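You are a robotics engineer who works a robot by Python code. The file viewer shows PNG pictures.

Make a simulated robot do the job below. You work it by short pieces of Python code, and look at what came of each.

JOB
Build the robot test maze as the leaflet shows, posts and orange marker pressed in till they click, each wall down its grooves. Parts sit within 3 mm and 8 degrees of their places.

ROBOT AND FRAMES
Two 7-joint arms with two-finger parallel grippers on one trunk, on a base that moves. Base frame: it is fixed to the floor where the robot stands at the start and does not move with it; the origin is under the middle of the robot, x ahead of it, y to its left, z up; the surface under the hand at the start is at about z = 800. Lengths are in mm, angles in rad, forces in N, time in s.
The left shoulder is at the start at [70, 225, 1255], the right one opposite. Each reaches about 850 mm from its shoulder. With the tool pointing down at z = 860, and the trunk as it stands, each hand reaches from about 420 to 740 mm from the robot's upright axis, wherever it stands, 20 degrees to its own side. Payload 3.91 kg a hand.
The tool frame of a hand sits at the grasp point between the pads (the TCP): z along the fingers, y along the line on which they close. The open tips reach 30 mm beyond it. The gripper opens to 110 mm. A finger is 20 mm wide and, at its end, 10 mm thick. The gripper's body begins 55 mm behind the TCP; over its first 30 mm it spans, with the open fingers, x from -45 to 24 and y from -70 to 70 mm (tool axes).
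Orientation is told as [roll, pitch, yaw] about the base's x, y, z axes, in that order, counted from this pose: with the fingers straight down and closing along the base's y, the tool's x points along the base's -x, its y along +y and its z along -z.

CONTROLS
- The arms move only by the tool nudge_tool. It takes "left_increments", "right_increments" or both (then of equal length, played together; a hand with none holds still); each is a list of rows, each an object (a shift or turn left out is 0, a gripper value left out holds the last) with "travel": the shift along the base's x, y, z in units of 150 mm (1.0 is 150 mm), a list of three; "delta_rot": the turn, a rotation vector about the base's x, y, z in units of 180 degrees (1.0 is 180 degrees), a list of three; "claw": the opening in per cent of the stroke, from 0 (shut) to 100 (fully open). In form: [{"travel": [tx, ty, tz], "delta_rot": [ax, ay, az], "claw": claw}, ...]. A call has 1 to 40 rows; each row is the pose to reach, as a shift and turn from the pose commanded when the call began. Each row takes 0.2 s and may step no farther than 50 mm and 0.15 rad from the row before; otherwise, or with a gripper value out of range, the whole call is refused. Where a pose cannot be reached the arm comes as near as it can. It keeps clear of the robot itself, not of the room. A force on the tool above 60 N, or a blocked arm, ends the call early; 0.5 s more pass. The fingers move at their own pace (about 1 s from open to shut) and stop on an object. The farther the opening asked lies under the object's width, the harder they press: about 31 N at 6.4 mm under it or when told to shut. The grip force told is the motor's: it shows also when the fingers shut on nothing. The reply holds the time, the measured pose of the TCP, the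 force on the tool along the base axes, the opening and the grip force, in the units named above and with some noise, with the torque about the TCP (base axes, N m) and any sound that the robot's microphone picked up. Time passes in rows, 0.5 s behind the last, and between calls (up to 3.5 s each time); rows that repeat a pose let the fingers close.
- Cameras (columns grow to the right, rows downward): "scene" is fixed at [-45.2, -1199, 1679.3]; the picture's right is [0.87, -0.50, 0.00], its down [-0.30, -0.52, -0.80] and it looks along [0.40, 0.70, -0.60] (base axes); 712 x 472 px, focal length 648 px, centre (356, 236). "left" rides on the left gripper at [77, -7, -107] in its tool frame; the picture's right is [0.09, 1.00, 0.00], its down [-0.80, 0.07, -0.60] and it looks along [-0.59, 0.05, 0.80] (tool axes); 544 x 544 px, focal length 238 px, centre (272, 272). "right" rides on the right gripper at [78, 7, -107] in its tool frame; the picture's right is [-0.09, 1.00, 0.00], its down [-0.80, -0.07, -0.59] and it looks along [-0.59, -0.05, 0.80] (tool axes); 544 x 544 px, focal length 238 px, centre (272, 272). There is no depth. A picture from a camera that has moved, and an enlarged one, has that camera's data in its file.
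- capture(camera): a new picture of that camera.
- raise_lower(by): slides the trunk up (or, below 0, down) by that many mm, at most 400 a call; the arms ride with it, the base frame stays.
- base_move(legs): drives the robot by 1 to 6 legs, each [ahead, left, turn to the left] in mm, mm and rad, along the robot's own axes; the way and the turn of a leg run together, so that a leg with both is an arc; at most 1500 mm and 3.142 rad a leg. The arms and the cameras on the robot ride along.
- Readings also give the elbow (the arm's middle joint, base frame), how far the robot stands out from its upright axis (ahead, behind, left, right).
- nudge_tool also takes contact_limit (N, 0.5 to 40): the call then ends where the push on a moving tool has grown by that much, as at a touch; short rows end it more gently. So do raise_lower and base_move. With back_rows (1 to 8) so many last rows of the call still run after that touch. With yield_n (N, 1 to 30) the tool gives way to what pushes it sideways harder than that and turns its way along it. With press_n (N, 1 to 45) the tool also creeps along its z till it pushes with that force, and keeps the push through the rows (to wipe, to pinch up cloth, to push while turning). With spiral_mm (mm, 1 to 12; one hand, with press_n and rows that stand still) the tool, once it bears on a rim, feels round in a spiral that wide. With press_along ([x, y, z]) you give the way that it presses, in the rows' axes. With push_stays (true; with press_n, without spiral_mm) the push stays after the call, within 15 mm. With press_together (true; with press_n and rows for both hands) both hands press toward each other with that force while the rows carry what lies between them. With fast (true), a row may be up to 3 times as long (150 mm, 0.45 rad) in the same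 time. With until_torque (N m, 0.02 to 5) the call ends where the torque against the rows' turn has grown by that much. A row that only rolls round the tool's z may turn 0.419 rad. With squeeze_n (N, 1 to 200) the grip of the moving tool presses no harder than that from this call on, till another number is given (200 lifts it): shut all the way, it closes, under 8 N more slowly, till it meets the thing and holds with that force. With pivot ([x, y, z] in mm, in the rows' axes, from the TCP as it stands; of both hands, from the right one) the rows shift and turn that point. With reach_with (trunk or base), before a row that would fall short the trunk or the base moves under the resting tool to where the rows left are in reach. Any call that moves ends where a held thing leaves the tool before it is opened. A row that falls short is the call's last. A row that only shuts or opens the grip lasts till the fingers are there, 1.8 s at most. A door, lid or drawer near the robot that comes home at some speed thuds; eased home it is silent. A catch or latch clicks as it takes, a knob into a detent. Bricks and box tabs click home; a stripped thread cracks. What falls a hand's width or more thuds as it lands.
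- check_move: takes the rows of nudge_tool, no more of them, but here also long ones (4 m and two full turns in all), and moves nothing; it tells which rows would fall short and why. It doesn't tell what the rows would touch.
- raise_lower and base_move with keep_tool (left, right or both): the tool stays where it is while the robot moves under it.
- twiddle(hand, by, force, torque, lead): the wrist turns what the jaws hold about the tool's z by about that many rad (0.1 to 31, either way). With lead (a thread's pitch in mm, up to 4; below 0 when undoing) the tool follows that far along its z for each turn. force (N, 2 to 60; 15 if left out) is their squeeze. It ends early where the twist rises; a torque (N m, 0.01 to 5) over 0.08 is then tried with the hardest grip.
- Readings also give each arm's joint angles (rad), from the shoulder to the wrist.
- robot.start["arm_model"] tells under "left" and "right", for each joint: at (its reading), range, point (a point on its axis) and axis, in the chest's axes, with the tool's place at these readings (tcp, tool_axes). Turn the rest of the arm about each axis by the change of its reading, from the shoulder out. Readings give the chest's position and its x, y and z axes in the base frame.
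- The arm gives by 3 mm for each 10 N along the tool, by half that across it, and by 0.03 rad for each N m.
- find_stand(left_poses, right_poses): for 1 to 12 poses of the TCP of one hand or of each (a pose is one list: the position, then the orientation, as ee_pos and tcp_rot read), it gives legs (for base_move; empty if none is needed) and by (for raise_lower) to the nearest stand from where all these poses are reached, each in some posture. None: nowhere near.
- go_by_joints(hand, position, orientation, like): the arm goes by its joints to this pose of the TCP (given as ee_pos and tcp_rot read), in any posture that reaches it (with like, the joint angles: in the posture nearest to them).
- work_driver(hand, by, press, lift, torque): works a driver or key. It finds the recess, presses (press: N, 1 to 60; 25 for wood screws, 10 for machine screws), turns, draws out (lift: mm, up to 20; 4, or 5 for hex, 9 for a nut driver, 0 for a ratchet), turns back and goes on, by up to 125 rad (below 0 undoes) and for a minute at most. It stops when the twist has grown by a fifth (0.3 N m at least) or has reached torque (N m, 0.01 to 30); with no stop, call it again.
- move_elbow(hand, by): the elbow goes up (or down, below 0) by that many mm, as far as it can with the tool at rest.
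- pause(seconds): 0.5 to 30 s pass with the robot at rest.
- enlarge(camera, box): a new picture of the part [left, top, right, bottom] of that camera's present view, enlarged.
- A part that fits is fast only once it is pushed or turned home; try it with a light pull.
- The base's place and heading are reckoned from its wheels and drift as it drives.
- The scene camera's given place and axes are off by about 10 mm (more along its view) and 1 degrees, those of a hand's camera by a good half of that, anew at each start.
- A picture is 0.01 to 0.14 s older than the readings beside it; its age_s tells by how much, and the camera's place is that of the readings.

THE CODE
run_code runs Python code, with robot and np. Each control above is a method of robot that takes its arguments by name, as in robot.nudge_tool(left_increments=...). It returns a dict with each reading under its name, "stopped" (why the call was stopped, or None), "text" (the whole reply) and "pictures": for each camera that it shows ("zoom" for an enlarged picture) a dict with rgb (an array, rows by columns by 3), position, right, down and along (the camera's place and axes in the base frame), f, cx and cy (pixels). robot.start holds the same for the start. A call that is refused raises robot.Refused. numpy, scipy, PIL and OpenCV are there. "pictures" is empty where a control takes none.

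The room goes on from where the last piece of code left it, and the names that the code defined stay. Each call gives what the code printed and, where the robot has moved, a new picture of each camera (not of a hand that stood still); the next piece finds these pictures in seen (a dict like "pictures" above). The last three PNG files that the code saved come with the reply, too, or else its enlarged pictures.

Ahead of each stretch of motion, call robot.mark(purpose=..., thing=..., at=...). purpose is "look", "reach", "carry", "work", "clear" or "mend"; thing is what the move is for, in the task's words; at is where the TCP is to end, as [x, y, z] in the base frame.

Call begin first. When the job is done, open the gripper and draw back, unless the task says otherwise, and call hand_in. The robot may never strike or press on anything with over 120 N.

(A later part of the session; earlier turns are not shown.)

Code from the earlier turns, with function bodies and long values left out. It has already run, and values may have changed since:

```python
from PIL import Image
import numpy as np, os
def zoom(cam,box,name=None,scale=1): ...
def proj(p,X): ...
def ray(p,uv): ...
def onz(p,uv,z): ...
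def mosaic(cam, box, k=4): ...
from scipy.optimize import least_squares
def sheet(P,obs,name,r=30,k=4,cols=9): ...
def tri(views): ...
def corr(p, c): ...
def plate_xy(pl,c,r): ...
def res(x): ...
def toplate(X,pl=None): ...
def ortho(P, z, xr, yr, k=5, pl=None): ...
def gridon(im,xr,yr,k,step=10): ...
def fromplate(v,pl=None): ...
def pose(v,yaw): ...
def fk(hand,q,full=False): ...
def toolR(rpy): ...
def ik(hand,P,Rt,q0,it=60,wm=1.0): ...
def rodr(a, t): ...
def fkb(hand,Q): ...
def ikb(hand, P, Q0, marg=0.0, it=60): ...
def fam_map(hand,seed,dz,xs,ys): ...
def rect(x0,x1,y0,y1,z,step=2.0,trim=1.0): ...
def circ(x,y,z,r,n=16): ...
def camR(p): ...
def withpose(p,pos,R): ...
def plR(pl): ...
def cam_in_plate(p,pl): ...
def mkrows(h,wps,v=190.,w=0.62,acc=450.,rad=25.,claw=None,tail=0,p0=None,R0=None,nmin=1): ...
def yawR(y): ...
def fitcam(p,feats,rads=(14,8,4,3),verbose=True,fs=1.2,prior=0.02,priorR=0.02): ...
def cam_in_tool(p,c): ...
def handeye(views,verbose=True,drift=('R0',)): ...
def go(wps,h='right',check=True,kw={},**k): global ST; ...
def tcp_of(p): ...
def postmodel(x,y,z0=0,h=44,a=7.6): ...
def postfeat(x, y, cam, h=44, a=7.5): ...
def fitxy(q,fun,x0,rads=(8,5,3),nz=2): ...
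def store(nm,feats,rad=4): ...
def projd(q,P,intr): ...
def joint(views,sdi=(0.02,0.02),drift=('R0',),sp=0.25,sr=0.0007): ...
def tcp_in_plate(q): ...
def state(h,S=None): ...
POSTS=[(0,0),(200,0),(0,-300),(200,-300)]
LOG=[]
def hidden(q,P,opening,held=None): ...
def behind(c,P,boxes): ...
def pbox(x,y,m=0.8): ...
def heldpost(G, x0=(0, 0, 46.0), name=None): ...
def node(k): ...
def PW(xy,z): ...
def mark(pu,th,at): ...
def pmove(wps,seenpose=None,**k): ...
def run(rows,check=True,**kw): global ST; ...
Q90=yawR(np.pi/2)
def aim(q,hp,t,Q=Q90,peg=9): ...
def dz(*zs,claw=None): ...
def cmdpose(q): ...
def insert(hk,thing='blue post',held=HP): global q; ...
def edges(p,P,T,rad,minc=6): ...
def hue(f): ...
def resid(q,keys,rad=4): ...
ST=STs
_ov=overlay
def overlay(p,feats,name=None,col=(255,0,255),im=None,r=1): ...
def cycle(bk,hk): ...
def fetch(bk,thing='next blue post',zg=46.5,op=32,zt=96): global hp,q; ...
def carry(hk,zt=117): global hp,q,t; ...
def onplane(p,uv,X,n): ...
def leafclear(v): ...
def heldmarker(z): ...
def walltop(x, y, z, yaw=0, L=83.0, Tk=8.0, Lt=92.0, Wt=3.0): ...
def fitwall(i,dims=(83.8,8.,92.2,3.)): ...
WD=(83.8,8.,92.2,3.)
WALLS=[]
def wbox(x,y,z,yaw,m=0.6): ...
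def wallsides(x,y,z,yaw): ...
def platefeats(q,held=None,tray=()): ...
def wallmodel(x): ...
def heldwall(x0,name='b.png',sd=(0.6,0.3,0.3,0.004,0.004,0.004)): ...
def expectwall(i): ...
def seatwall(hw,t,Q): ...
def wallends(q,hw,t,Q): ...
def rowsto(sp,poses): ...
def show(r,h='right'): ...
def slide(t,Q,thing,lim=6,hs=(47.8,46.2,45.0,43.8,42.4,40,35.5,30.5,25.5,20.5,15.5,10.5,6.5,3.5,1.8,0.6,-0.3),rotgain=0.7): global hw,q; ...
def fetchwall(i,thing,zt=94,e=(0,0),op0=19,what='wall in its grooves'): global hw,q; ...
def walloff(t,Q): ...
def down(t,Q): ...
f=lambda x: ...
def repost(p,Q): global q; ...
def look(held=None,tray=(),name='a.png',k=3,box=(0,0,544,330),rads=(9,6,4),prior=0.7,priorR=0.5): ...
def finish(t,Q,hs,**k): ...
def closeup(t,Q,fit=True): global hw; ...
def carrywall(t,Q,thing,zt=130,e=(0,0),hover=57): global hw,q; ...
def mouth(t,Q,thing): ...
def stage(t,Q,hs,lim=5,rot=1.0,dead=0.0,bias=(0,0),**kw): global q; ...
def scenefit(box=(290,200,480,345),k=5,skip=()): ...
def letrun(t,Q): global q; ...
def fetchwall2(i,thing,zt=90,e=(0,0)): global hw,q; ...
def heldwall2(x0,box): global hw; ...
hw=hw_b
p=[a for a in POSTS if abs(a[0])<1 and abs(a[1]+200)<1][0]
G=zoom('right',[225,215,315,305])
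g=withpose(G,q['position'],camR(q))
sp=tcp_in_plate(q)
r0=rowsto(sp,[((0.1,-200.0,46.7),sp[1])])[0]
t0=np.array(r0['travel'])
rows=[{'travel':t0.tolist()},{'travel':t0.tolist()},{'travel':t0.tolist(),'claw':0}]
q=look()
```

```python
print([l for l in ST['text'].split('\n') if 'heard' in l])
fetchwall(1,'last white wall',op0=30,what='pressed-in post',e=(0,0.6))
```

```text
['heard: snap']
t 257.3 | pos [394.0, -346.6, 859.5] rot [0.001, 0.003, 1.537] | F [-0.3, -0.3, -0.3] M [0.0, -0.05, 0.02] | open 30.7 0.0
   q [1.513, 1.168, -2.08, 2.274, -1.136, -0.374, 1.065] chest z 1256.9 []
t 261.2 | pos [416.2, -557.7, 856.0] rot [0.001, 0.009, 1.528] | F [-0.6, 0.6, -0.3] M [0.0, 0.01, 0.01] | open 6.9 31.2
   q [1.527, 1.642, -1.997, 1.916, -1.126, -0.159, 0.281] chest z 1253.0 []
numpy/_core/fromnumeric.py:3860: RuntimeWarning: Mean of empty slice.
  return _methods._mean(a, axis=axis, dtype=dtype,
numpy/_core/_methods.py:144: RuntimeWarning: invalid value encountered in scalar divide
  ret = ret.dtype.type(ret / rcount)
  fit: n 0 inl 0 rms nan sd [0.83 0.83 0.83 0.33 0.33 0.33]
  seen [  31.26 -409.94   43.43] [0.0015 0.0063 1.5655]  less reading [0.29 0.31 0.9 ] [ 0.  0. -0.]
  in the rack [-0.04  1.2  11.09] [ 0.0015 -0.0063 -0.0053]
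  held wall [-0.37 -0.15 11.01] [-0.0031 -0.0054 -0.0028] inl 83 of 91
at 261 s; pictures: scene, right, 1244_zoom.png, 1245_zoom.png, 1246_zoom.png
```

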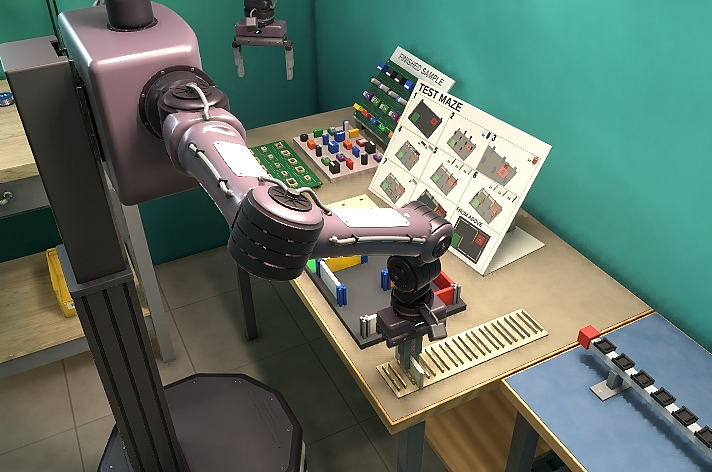

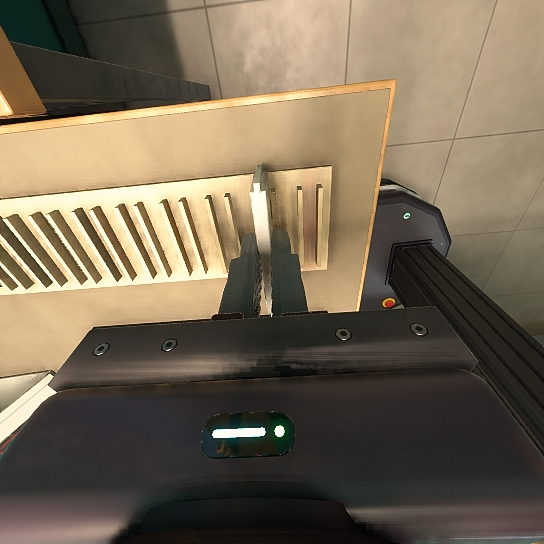

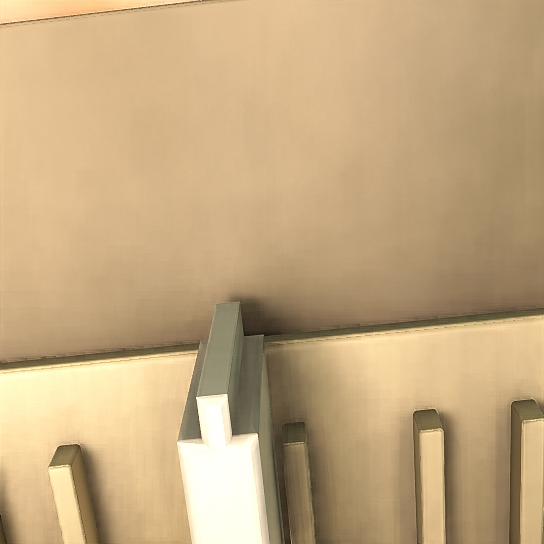

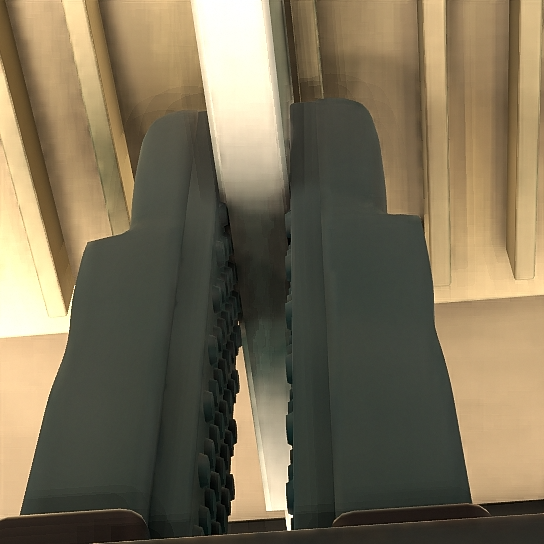

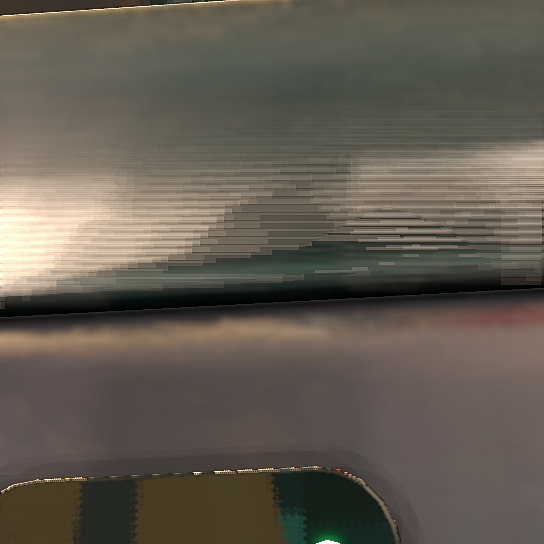

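```python
t=(0.,-250.)
carrywall(t,Q90,'last white wall',e=(0,-0.8),zt=124,hover=55)
hw=heldwall2(hw,[320,250,410,320]);wallends(q,hw,t,Q90)
```

```text
t 263.4 | pos [387.6, -395.8, 920.3] rot [-0.003, 0.0, 1.534] | F [0.0, 1.0, -0.3] M [-0.04, -0.01, -0.02] | open 6.9 31.1
   q [1.71, 1.45, -2.037, 2.382, -1.325, -0.229, 0.937] chest z 1257.0 []
  fit: n 259 inl 242 rms 0.46 sd [0.18 0.21 0.18 0.26 0.26 0.18]
  seen [  -2.26 -249.29  106.64] [-0.0029 -0.0022  1.5724]  less reading [-0.54 -0.3  -0.1 ] [-0.0014  0.0003  0.0005]
  held wall [-0.4  -0.13 10.93] [-0.0019 -0.0059 -0.002 ] inl 93 of 93
  near foot: along -1.46 across 1.89 height 55.33
  far  foot: along -1.46 across 2.22 height 56.08
  held wall [-0.23 -0.08 10.3 ] [-0.0016 -0.0074 -0.0023] 94 22
  near foot: along -1.34 across 1.92 height 55.90
  far  foot: along -1.34 across 2.29 height 56.78
at 263 s; pictures: scene, right, b.png, a.png
```

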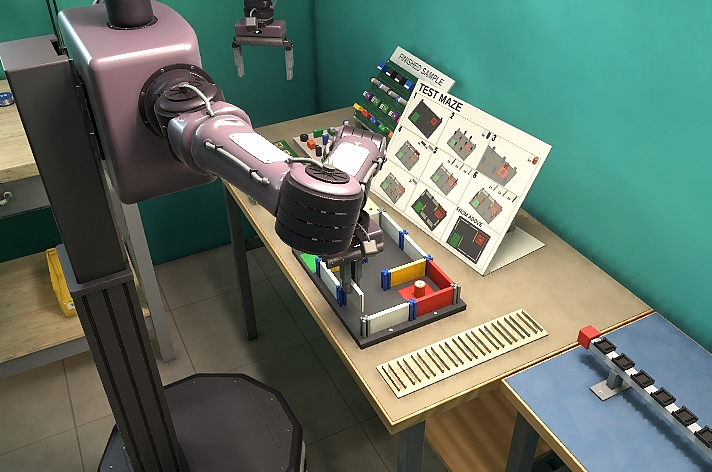

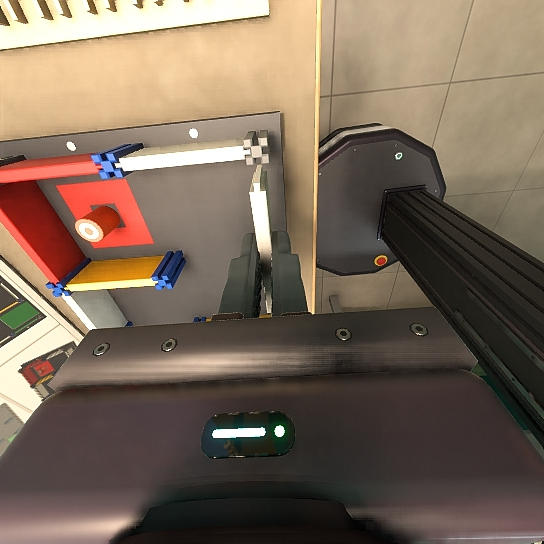

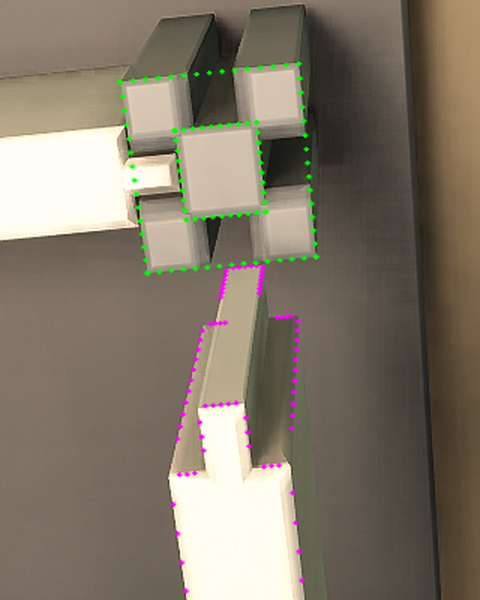

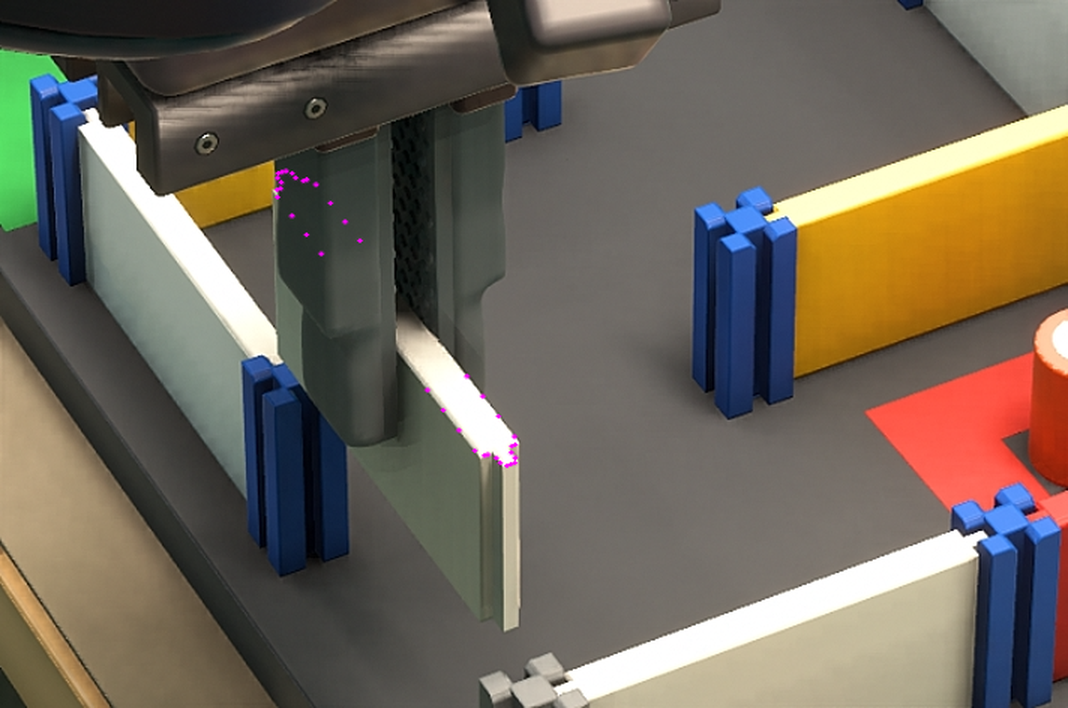

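```python
print(ST['right_elbow'])
hw=np.array([-0.33,-0.11,10.7,-0.0017,-0.0066,-0.0022])
mark('work','last white wall down its grooves',fromplate(seatwall(hw,t,Q90)[0]))
stage(t,Q90,[52,47.5],rot=1.0,bias=(0,-0.15),lim=4)
closeup(t,Q90,False)
```

```text
[225.3, -618.5, 1254.8]
  correction [ 2.07 -1.12] [-0.0088  0.     -0.0038]
t 264.4 | pos [391.5, -397.6, 910.2] rot [0.005, 0.007, 1.535] | F [0.1, -0.3, -0.3] M [0.01, 0.02, 0.01] | open 6.9 31.7
   q [1.686, 1.428, -2.046, 2.356, -1.304, -0.244, 0.93] chest z 1257.0 []
  fit: n 249 inl 246 rms 0.42 sd [0.16 0.2  0.16 0.25 0.24 0.17]
  seen [   0.32 -250.07   97.76] [0.0027 0.0049 1.5728]  less reading [0.83 0.34 0.32] [-0.0002 -0.0011  0.0014]
  near foot: along -0.27 across -0.42 height 46.98
  far  foot: along -0.27 across -0.03 height 47.14
at 264 s; pictures: scene, right, b.png
```

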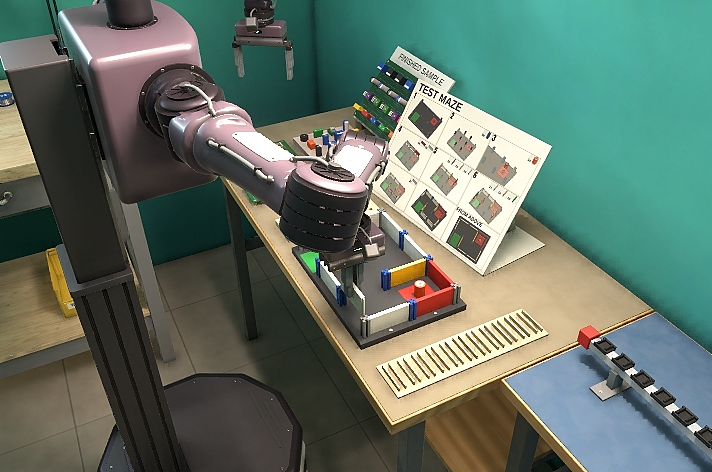

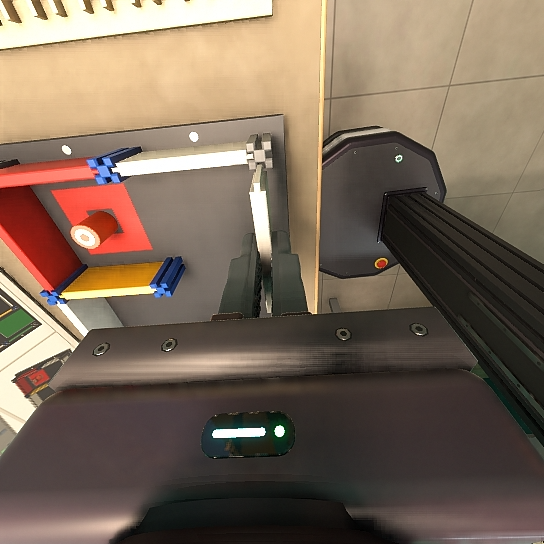

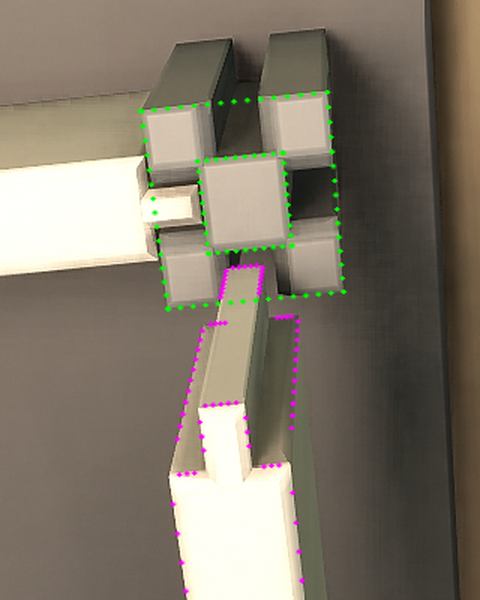

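```python
stage(t,Q90,[45.5,43,39,35],rot=0,dead=0.25,bias=(0,-0.15),lim=3)
closeup(t,Q90,False)
print(ST['right_wrist_force'],ST.get('right_mean force'))
```

```text
correction [ 0.   -0.42] [-0. -0. -0.]
t 265.5 | pos [391.8, -398.3, 908.8] rot [0.005, 0.007, 1.535] | F [0.1, -0.3, 0.2] M [0.02, 0.02, -0.01] | open 6.9 30.9
   q [1.679, 1.428, -2.047, 2.351, -1.297, -0.25, 0.923] chest z 1257.0 ["stopped in row 3 (right hand): the force on the tool changed by as much as was asked; the commanded pose now lies on the row's line, as far along as the tool got"]
  fit: n 250 inl 244 rms 0.42 sd [0.16 0.19 0.16 0.25 0.24 0.17]
  seen [   0.29 -251.17   95.57] [0.002  0.0048 1.5726]  less reading [-0.19  0.92  0.98] [ 0.0019 -0.0014  0.0008]
  near foot: along 0.82 across -0.42 height 44.78
  far  foot: along 0.82 across -0.05 height 44.95
[0.1, -0.3, 0.2] None
at 266 s; pictures: scene, b.png
```

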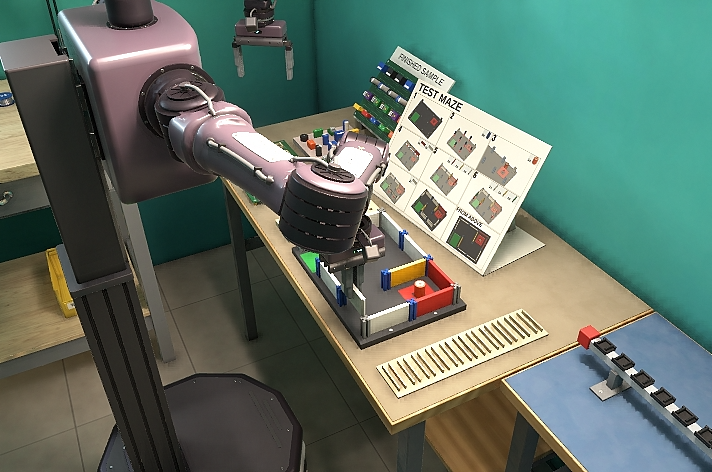

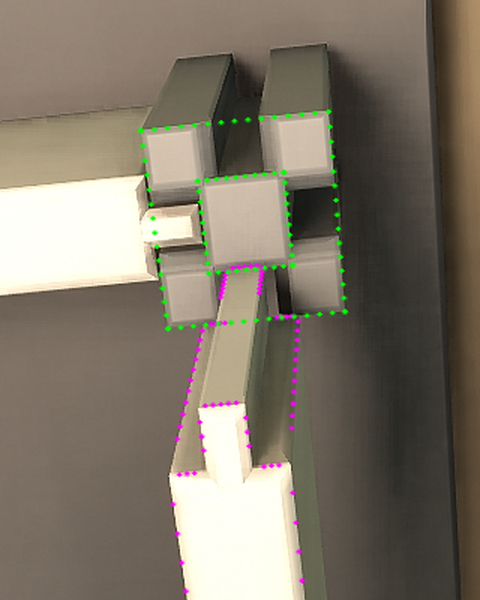

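```python
stage(t,Q90,[44.9,43.5,40,35],rot=0,dead=0.25,bias=(0,-0.2),lim=3)
closeup(t,Q90,False)
print(ST['right_wrist_force'],ST.get('right_mean force'))
```

```text
correction [0.   0.62] [-0. -0. -0.]
t 266.7 | pos [392.6, -398.8, 897.6] rot [0.005, 0.006, 1.535] | F [-1.1, 0.6, 0.0] M [0.09, 0.02, -0.03] | open 6.9 31.3
   q [1.651, 1.415, -2.061, 2.33, -1.262, -0.271, 0.908] chest z 1257.0 []
  fit: n 245 inl 239 rms 0.37 sd [0.14 0.17 0.15 0.23 0.23 0.16]
  seen [   0.53 -250.78   85.63] [0.0048 0.0046 1.5716]  less reading [-0.2   1.46  0.03] [ 0.0018 -0.0011  0.0001]
  near foot: along 0.42 across -0.46 height 34.84
  far  foot: along 0.42 across -0.19 height 35.02
[-1.1, 0.6, 0.0] None
at 267 s; pictures: scene, right, b.png
```

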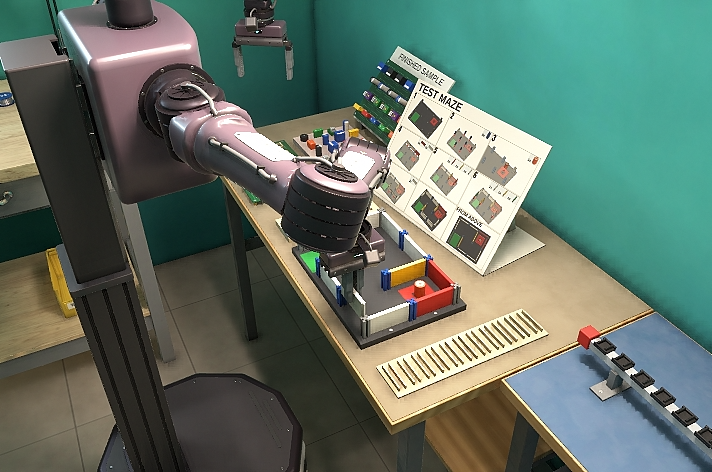

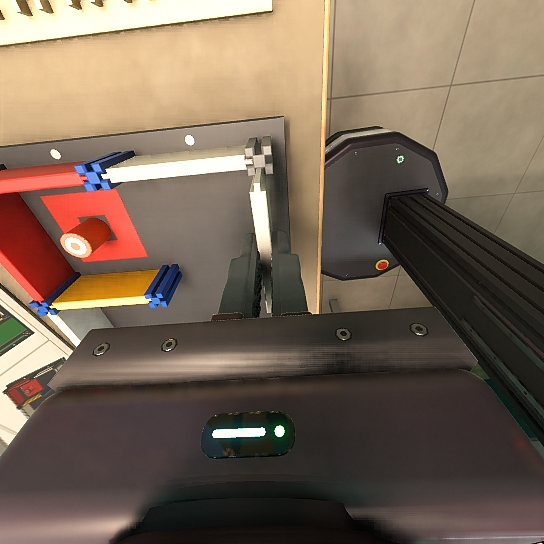

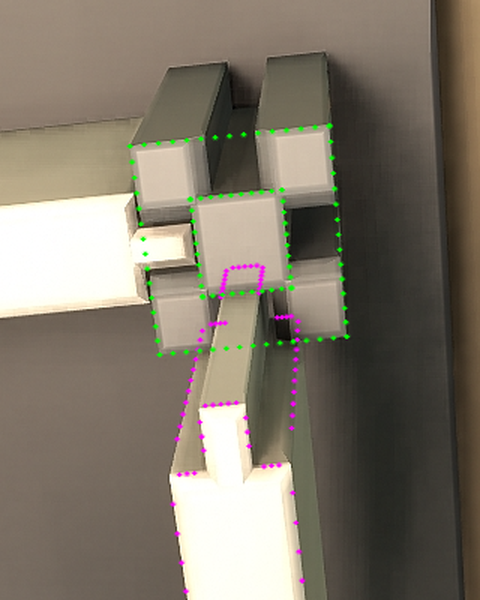

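```python
stage(t,Q90,[31,26,21,17],rot=0,dead=1.0,bias=(-0.15,0.0),lim=4)
closeup(t,Q90,False)
print(ST['right_wrist_force'],ST.get('right_mean force'))
```

```text
correction [-0.15  0.  ] [-0. -0. -0.]
t 267.8 | pos [391.5, -398.0, 880.4] rot [-0.004, 0.011, 1.533] | F [-1.3, 1.4, 0.0] M [0.05, 0.04, -0.03] | open 6.9 30.9
   q [1.602, 1.395, -2.084, 2.3, -1.199, -0.319, 0.883] chest z 1256.3 []
  fit: n 227 inl 220 rms 0.37 sd [0.13 0.16 0.14 0.23 0.21 0.16]
  seen [   0.19 -250.66   68.61] [-0.003   0.0069  1.5717]  less reading [0.4  0.52 1.95] [ 0.002  -0.0004  0.0013]
  near foot: along 0.42 across -0.53 height 17.92
  far  foot: along 0.42 across -0.24 height 17.90
[-1.3, 1.4, 0.0] None
at 268 s; pictures: scene, right, b.png
```

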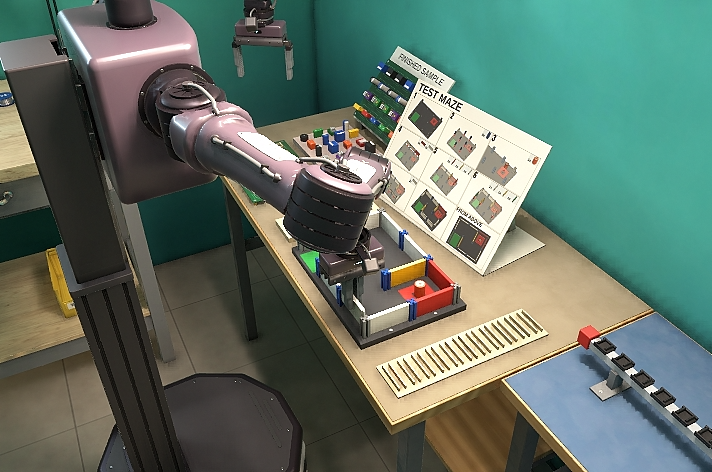

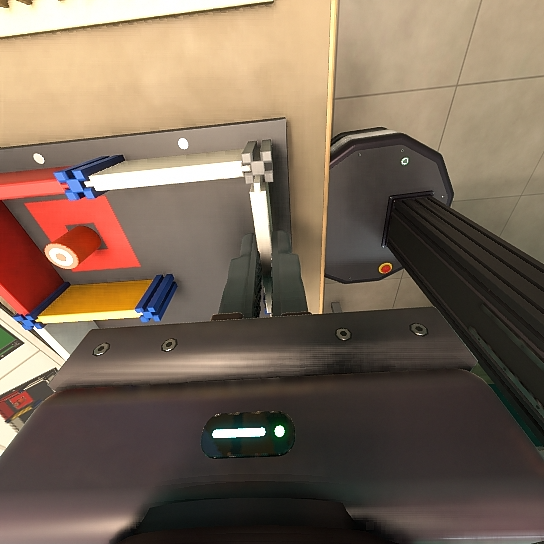

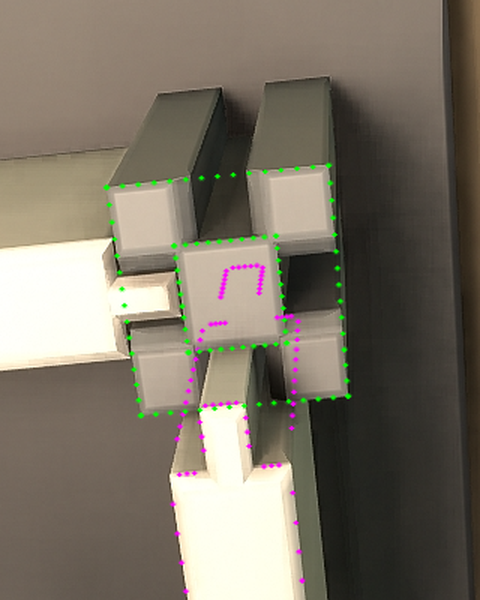

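```python
finish(t,Q90,[13,8,4,1.5,0.2],rot=0,dead=1.0,bias=(-0.2,0.05))
print(ST['right_wrist_force'])
```

```text
correction [-0.2   0.05] [ 0.  0. -0.]
t 269.1 | pos [392.2, -397.7, 864.0] rot [-0.004, 0.01, 1.533] | F [1.3, 1.0, 3.6] M [0.03, -0.02, 0.0] | open 6.9 30.7
   q [1.559, 1.375, -2.101, 2.265, -1.14, -0.349, 0.855] chest z 1256.4 []
  fit: n 199 inl 195 rms 0.39 sd [0.12 0.14 0.13 0.23 0.21 0.17]
  seen [  -0.1  -250.68   51.24] [-0.0044  0.0065  1.5713]  less reading [0.1  0.12 1.08] [-0.0001 -0.0014 -0.0006]
  near foot: along 0.42 across -0.29 height 0.53
  far  foot: along 0.42 across -0.05 height 0.54
[1.3, 1.0, 3.6]
at 269 s; pictures: scene, right, b.png
```

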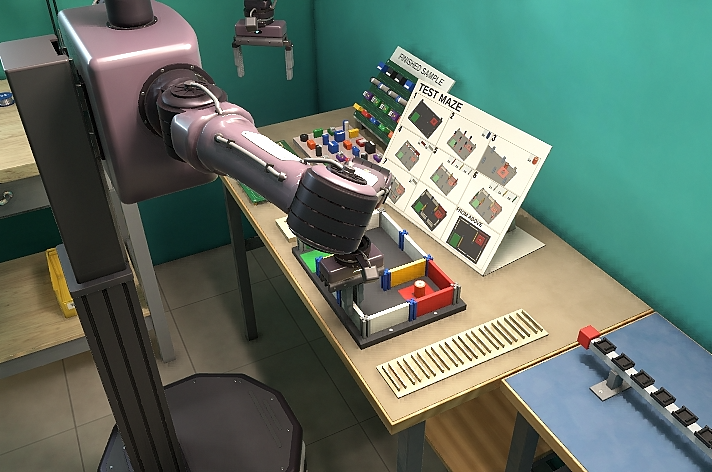

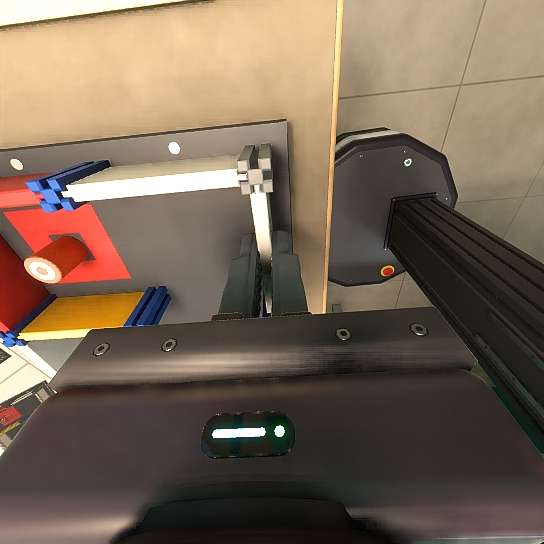

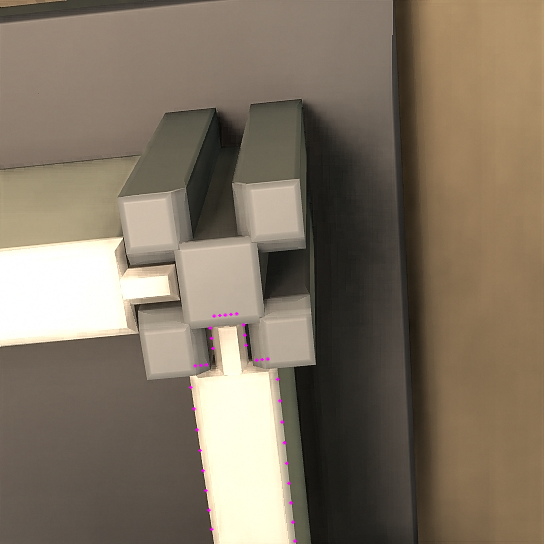

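```python
sp=cmdpose(q)
for tgt in [(40,-225,260),(70,-230,250),(90,-230,240)]:
    rows=pmove([(sp[0][0],sp[0][1],125),tgt],sp,rad=[40],claw=110)
    c=robot.check_move(right_increments=rows)['text']
    print(tgt,len(rows),c[:300])
    if 'every row is in reach' in c: break
for r_ in rows: print(np.round(np.array(r_['travel'])*150,1),r_.get('claw'))
```

```text
(40, -225, 260) 8 every row is in reach
[0.  0.  8.6] 100.0
[ 0.   0.  34.5] 100.0
[ 2.5  1.4 71.3] 100.0
[ 10.    5.9 107.4] 100.0
[ 20.7  12.1 142.5] 100.0
[ 31.3  18.3 177.3] 100.0
[ 38.8  22.7 201.7] 100.0
[ 41.2  24.1 209.8] 100.0
at 269 s; pictures: scene
```

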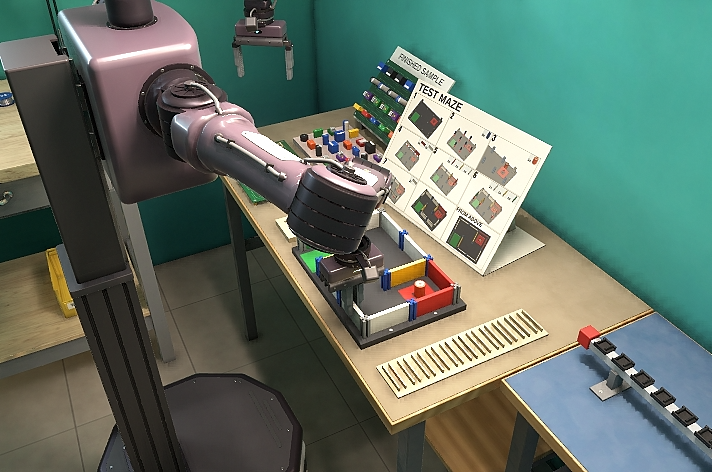

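```python
mark('clear','last wall in its grooves',fromplate(tgt))
run([{'travel':[0,0,0],'claw':26/1.1}],check=False)
assert 'heard' not in ST['text']
run(rows)
print([l for l in ST['text'].split('\n') if 'heard' in l])
```

```text
t 269.9 | pos [391.8, -398.1, 861.2] rot [-0.004, 0.01, 1.533] | F [0.2, 0.6, -0.4] M [0.03, -0.01, -0.02] | open 26.0 0.1
   q [1.553, 1.37, -2.103, 2.262, -1.136, -0.353, 0.855] chest z 1256.2 []
t 272.1 | pos [433.4, -373.3, 1072.9] rot [-0.007, 0.004, 1.533] | F [1.2, -0.6, 0.0] M [-0.02, 0.0, 0.0] | open 110.0 0.0
   q [2.546, 1.199, -2.311, 2.398, -1.475, 0.342, 1.129] chest z 1258.0 []
[]
at 272 s; pictures: scene, right
```

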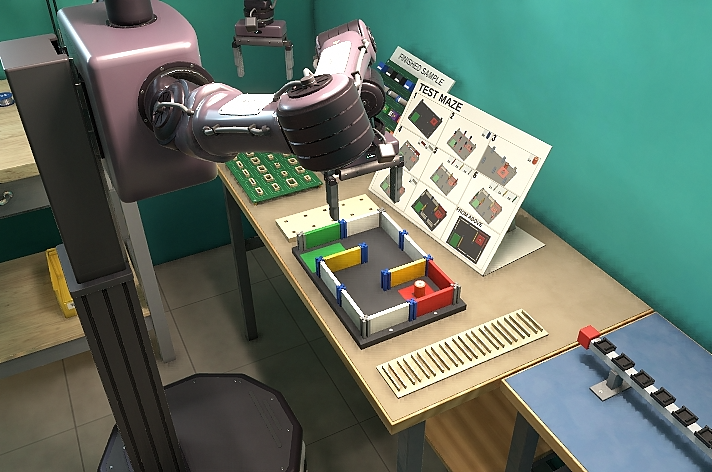

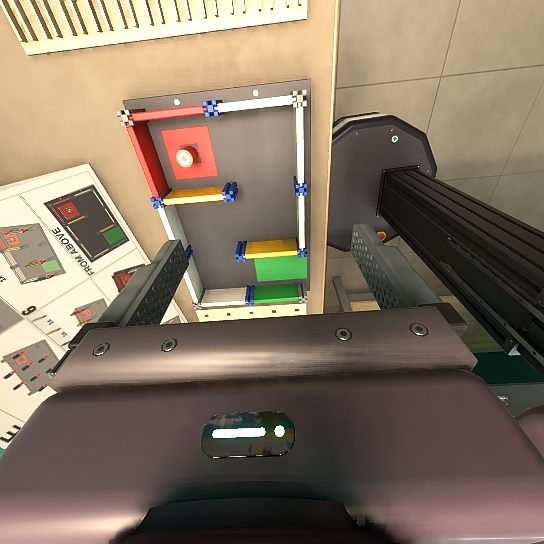

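```python
SHOW={'a.png','b.png','c.png'}
s2=scenefit()
print('posts (dx,dy at top z=44)')
for p_ in POSTS:
    x,n,N=fitxy(s2,lambda d:(postfeat(p_[0]+d[0],p_[1]+d[1],s2)),[0,0],rads=(4,3))
    print(tuple(float(a) for a in p_),x.round(2),n,N)
print('wall top heights')
for (x,y,yw) in WALLS:
    z=41.
    P0,T0=walltop(x,y,0,yw,*WD);k=np.abs(T0@yawR(yw).apply([0,1,0]))>0.9;k&=np.linalg.norm(P0[:,:2]-[x,y],axis=1)<34
    P0,T0=P0[k],T0[k]
    for rad in (5,3):
        e,n,ok=edges(s2,P0+[0,0,z],T0,rad)
        s=least_squares(lambda d:((proj(s2,P0[ok]+[0,0,d[0]])-e[ok])*n[ok]).sum(1),[z],loss='cauchy',f_scale=1.2);z=s.x[0]
    print((float(x),float(y)),round(z,2),int((np.abs(s.fun)<1.5).sum()),len(P0))
Image.fromarray(s2['rgb']).resize((1330,1015),Image.LANCZOS).save('a.png')
L=mosaic('right',[0,150,150,300],6);Image.fromarray(np.rot90(L['rgb'],2)).save('b.png')
L=mosaic('right',[110,70,330,320],4);Image.fromarray(np.rot90(L['rgb'],2)).save('c.png')
```

```text
fit: n 482 inl 472 rms 0.36 sd [0.43 0.48 0.31 0.1  0.09 0.09]
posts (dx,dy at top z=44)
(0.0, 0.0) [-0.06 -0.16] 40 42
(200.0, 0.0) [-0.16 -0.31] 25 42
(0.0, -300.0) [-0.05 -0.03] 40 42
(200.0, -300.0) [-0.08 -0.07] 30 42
(200.0, -200.0) [0.07 0.05] 19 42
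(100.0, -300.0) [0.03 0.08] 31 42
(200.0, -100.0) [0.14 0.12] 26 42
(100.0, -100.0) [0.07 0.06] 30 42
(100.0, -200.0) [0.07 0.05] 44 42
(100.0, 0.0) [-0.01  0.07] 28 42
(0.0, -100.0) [0.02 0.08] 31 42
(0.0, -200.0) [0.07 0.  ] 30 42
wall top heights
(200.0, -50.0) 40.82 24 24
(200.0, -150.0) 41.14 24 24
(200.0, -250.0) 41.09 24 24
(150.0, 0.0) 41.18 24 24
(150.0, -200.0) 41.45 24 24
(150.0, -300.0) 41.56 24 24
(50.0, 0.0) 41.4 24 24
(50.0, -100.0) 40.94 24 24
(50.0, -300.0) 41.29 24 24
(0.0, -150.0) 41.21 24 24
(0.0, -250.0) 41.54 24 24
at 272 s; pictures: a.png, b.png, c.png
```

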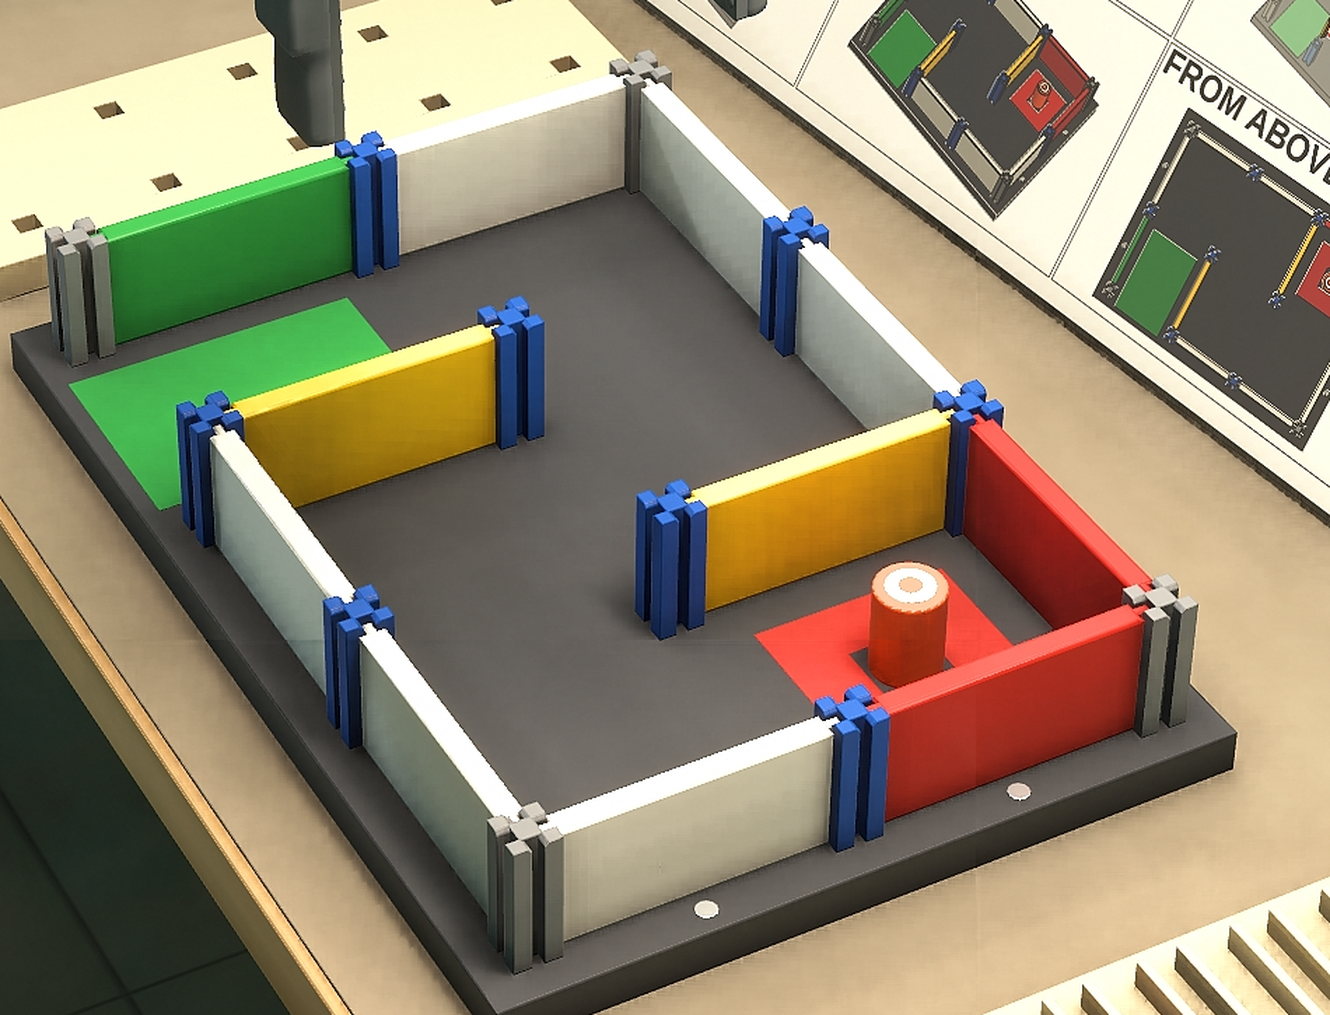

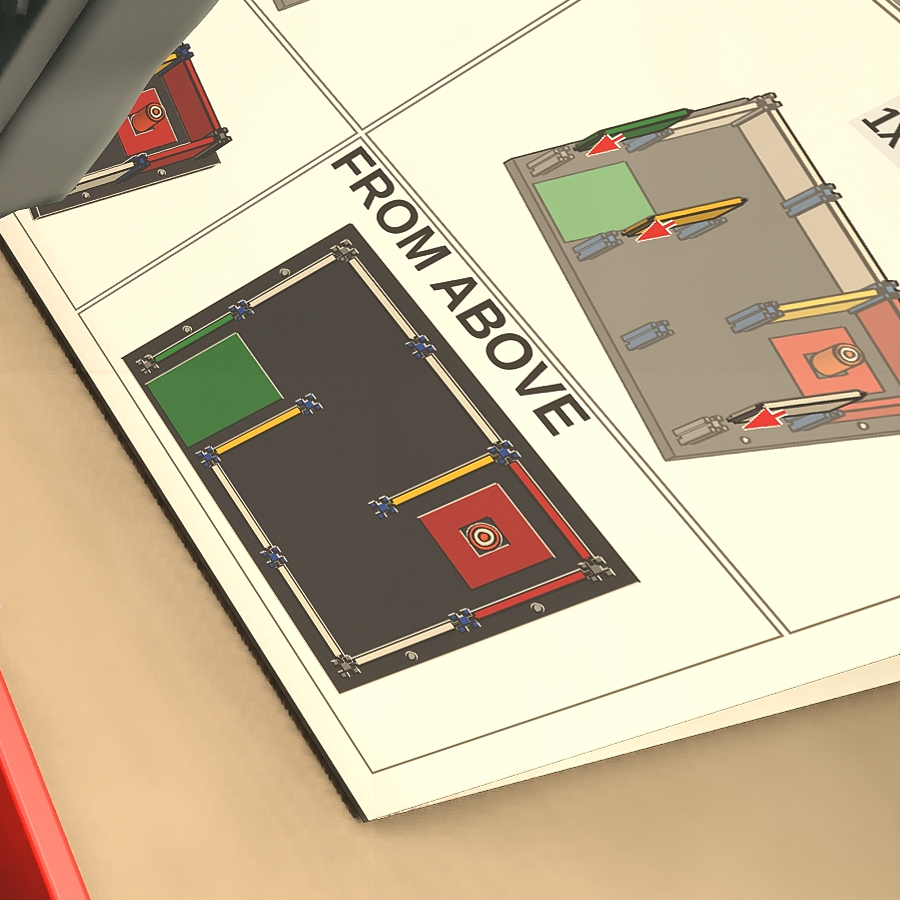

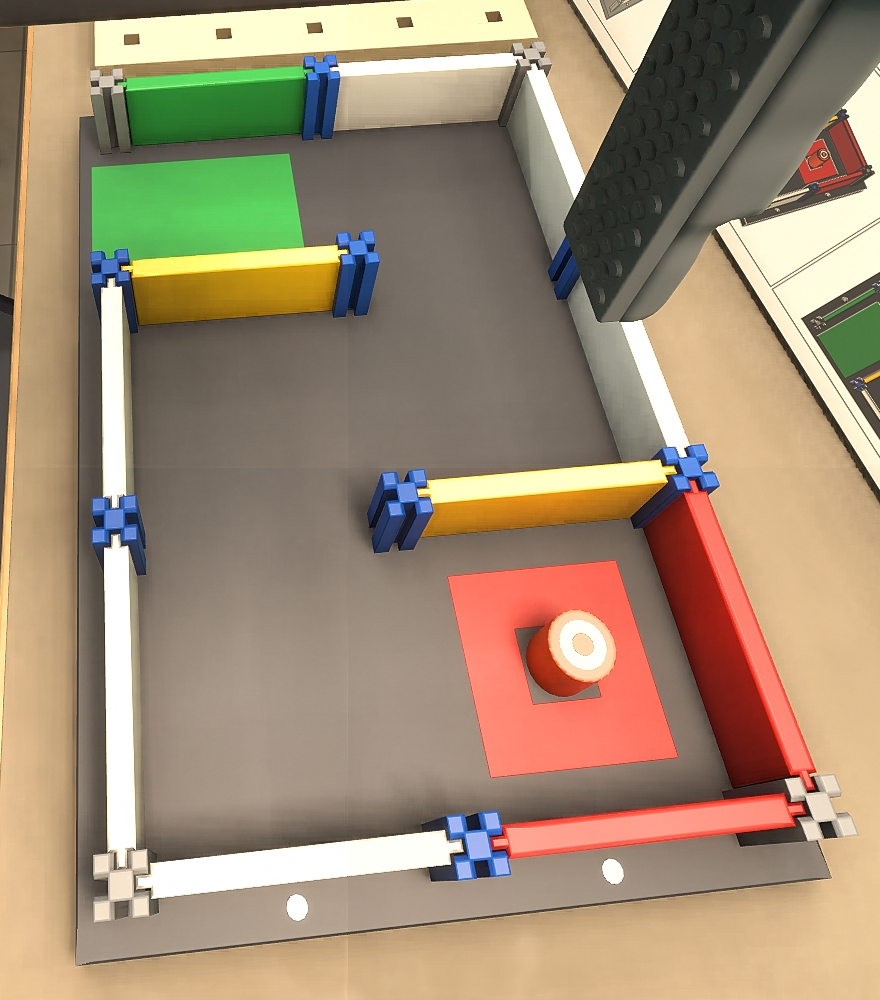

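```python
last=None
for M,qq,st in LOG:
    if st is last: continue
    last=st
    h=[l for l in st['text'].split('\n') if 'heard' in l]
    if h: print(st.get('time_s'),tcp_in_plate(qq)[0].round(0),h,np.round(st['right_wrist_force'],1),st['right_opening'],{k:v for k,v in st.items() if 'hear' in k or 'sound' in k})
```

```text
19.2 [ 100. -200.   47.] ['heard: snap'] [-0.3  0.7  5.5] 14.6 {'heard': 'snap'}
31.2 [ 200. -198.   46.] ['heard: snap'] [-0.4 -1.8  6.4] 14.2 {'heard': 'snap'}
41.4 [ 100. -298.   47.] ['heard: snap'] [-0.2 -1.3  8.3] 14.3 {'heard': 'snap'}
51.4 [  -0. -200.   47.] ['heard: snap'] [-0.1 -3.   8.8] 14.5 {'heard': 'snap'}
60.9 [ 200. -101.   47.] ['heard: snap'] [-0.6 -1.6  6.1] 14.4 {'heard': 'snap'}
69.9 [ 100. -100.   46.] ['heard: snap'] [ 0.  -0.1  3.9] 14.6 {'heard': 'snap'}
78.7 [  -0. -102.   46.] ['heard: snap'] [0.  0.3 7. ] 14.6 {'heard': 'snap'}
87.2 [100.  -1.  46.] ['heard: snap'] [-1.  -0.3  8.1] 14.4 {'heard': 'snap'}
96.5 [ 150. -251.   37.] ['heard: snap'] [ 0.6 -1.3  6.2] 20.6 {'heard': 'snap'}
147.4 [149.  -1.  51.] ['heard: pop'] [-0.8  1.6  1.1] 6.7 {'heard': 'pop'}
166.3 [ 151. -200.   76.] ['heard: pop'] [-0.2  1.1  0. ] 6.8 {'heard': 'pop'}
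171.9 [ 101. -200.   46.] ['heard: snap'] [ 1.  -1.   4.1] 14.6 {'heard': 'snap'}
203.5 [52. -0. 51.] ['heard: pop'] [1.  0.5 2.2] 7.2 {'heard': 'pop'}
206.9 [100.  -0.  46.] ['heard: snap'] [ 0.5 -2.4  8. ] 14.3 {'heard': 'snap'}
220.7 [  52. -100.   84.] ['heard: pop'] [-0.4  0.2  0.1] 7.8 {'heard': 'pop'}
224.8 [  -0. -100.   46.] ['heard: snap'] [-0.1 -0.4  9.3] 14.4 {'heard': 'snap'}
252.6 [   0. -151.   92.] ['heard: pop'] [ 0.6  0.  -0.6] 12.0 {'heard': 'pop'}
256.5 [  -0. -200.   46.] ['heard: snap'] [ 1.4 -1.8 -0.4] 14.6 {'heard': 'snap'}
at 272 s; pictures: none, as the robot has not moved
```

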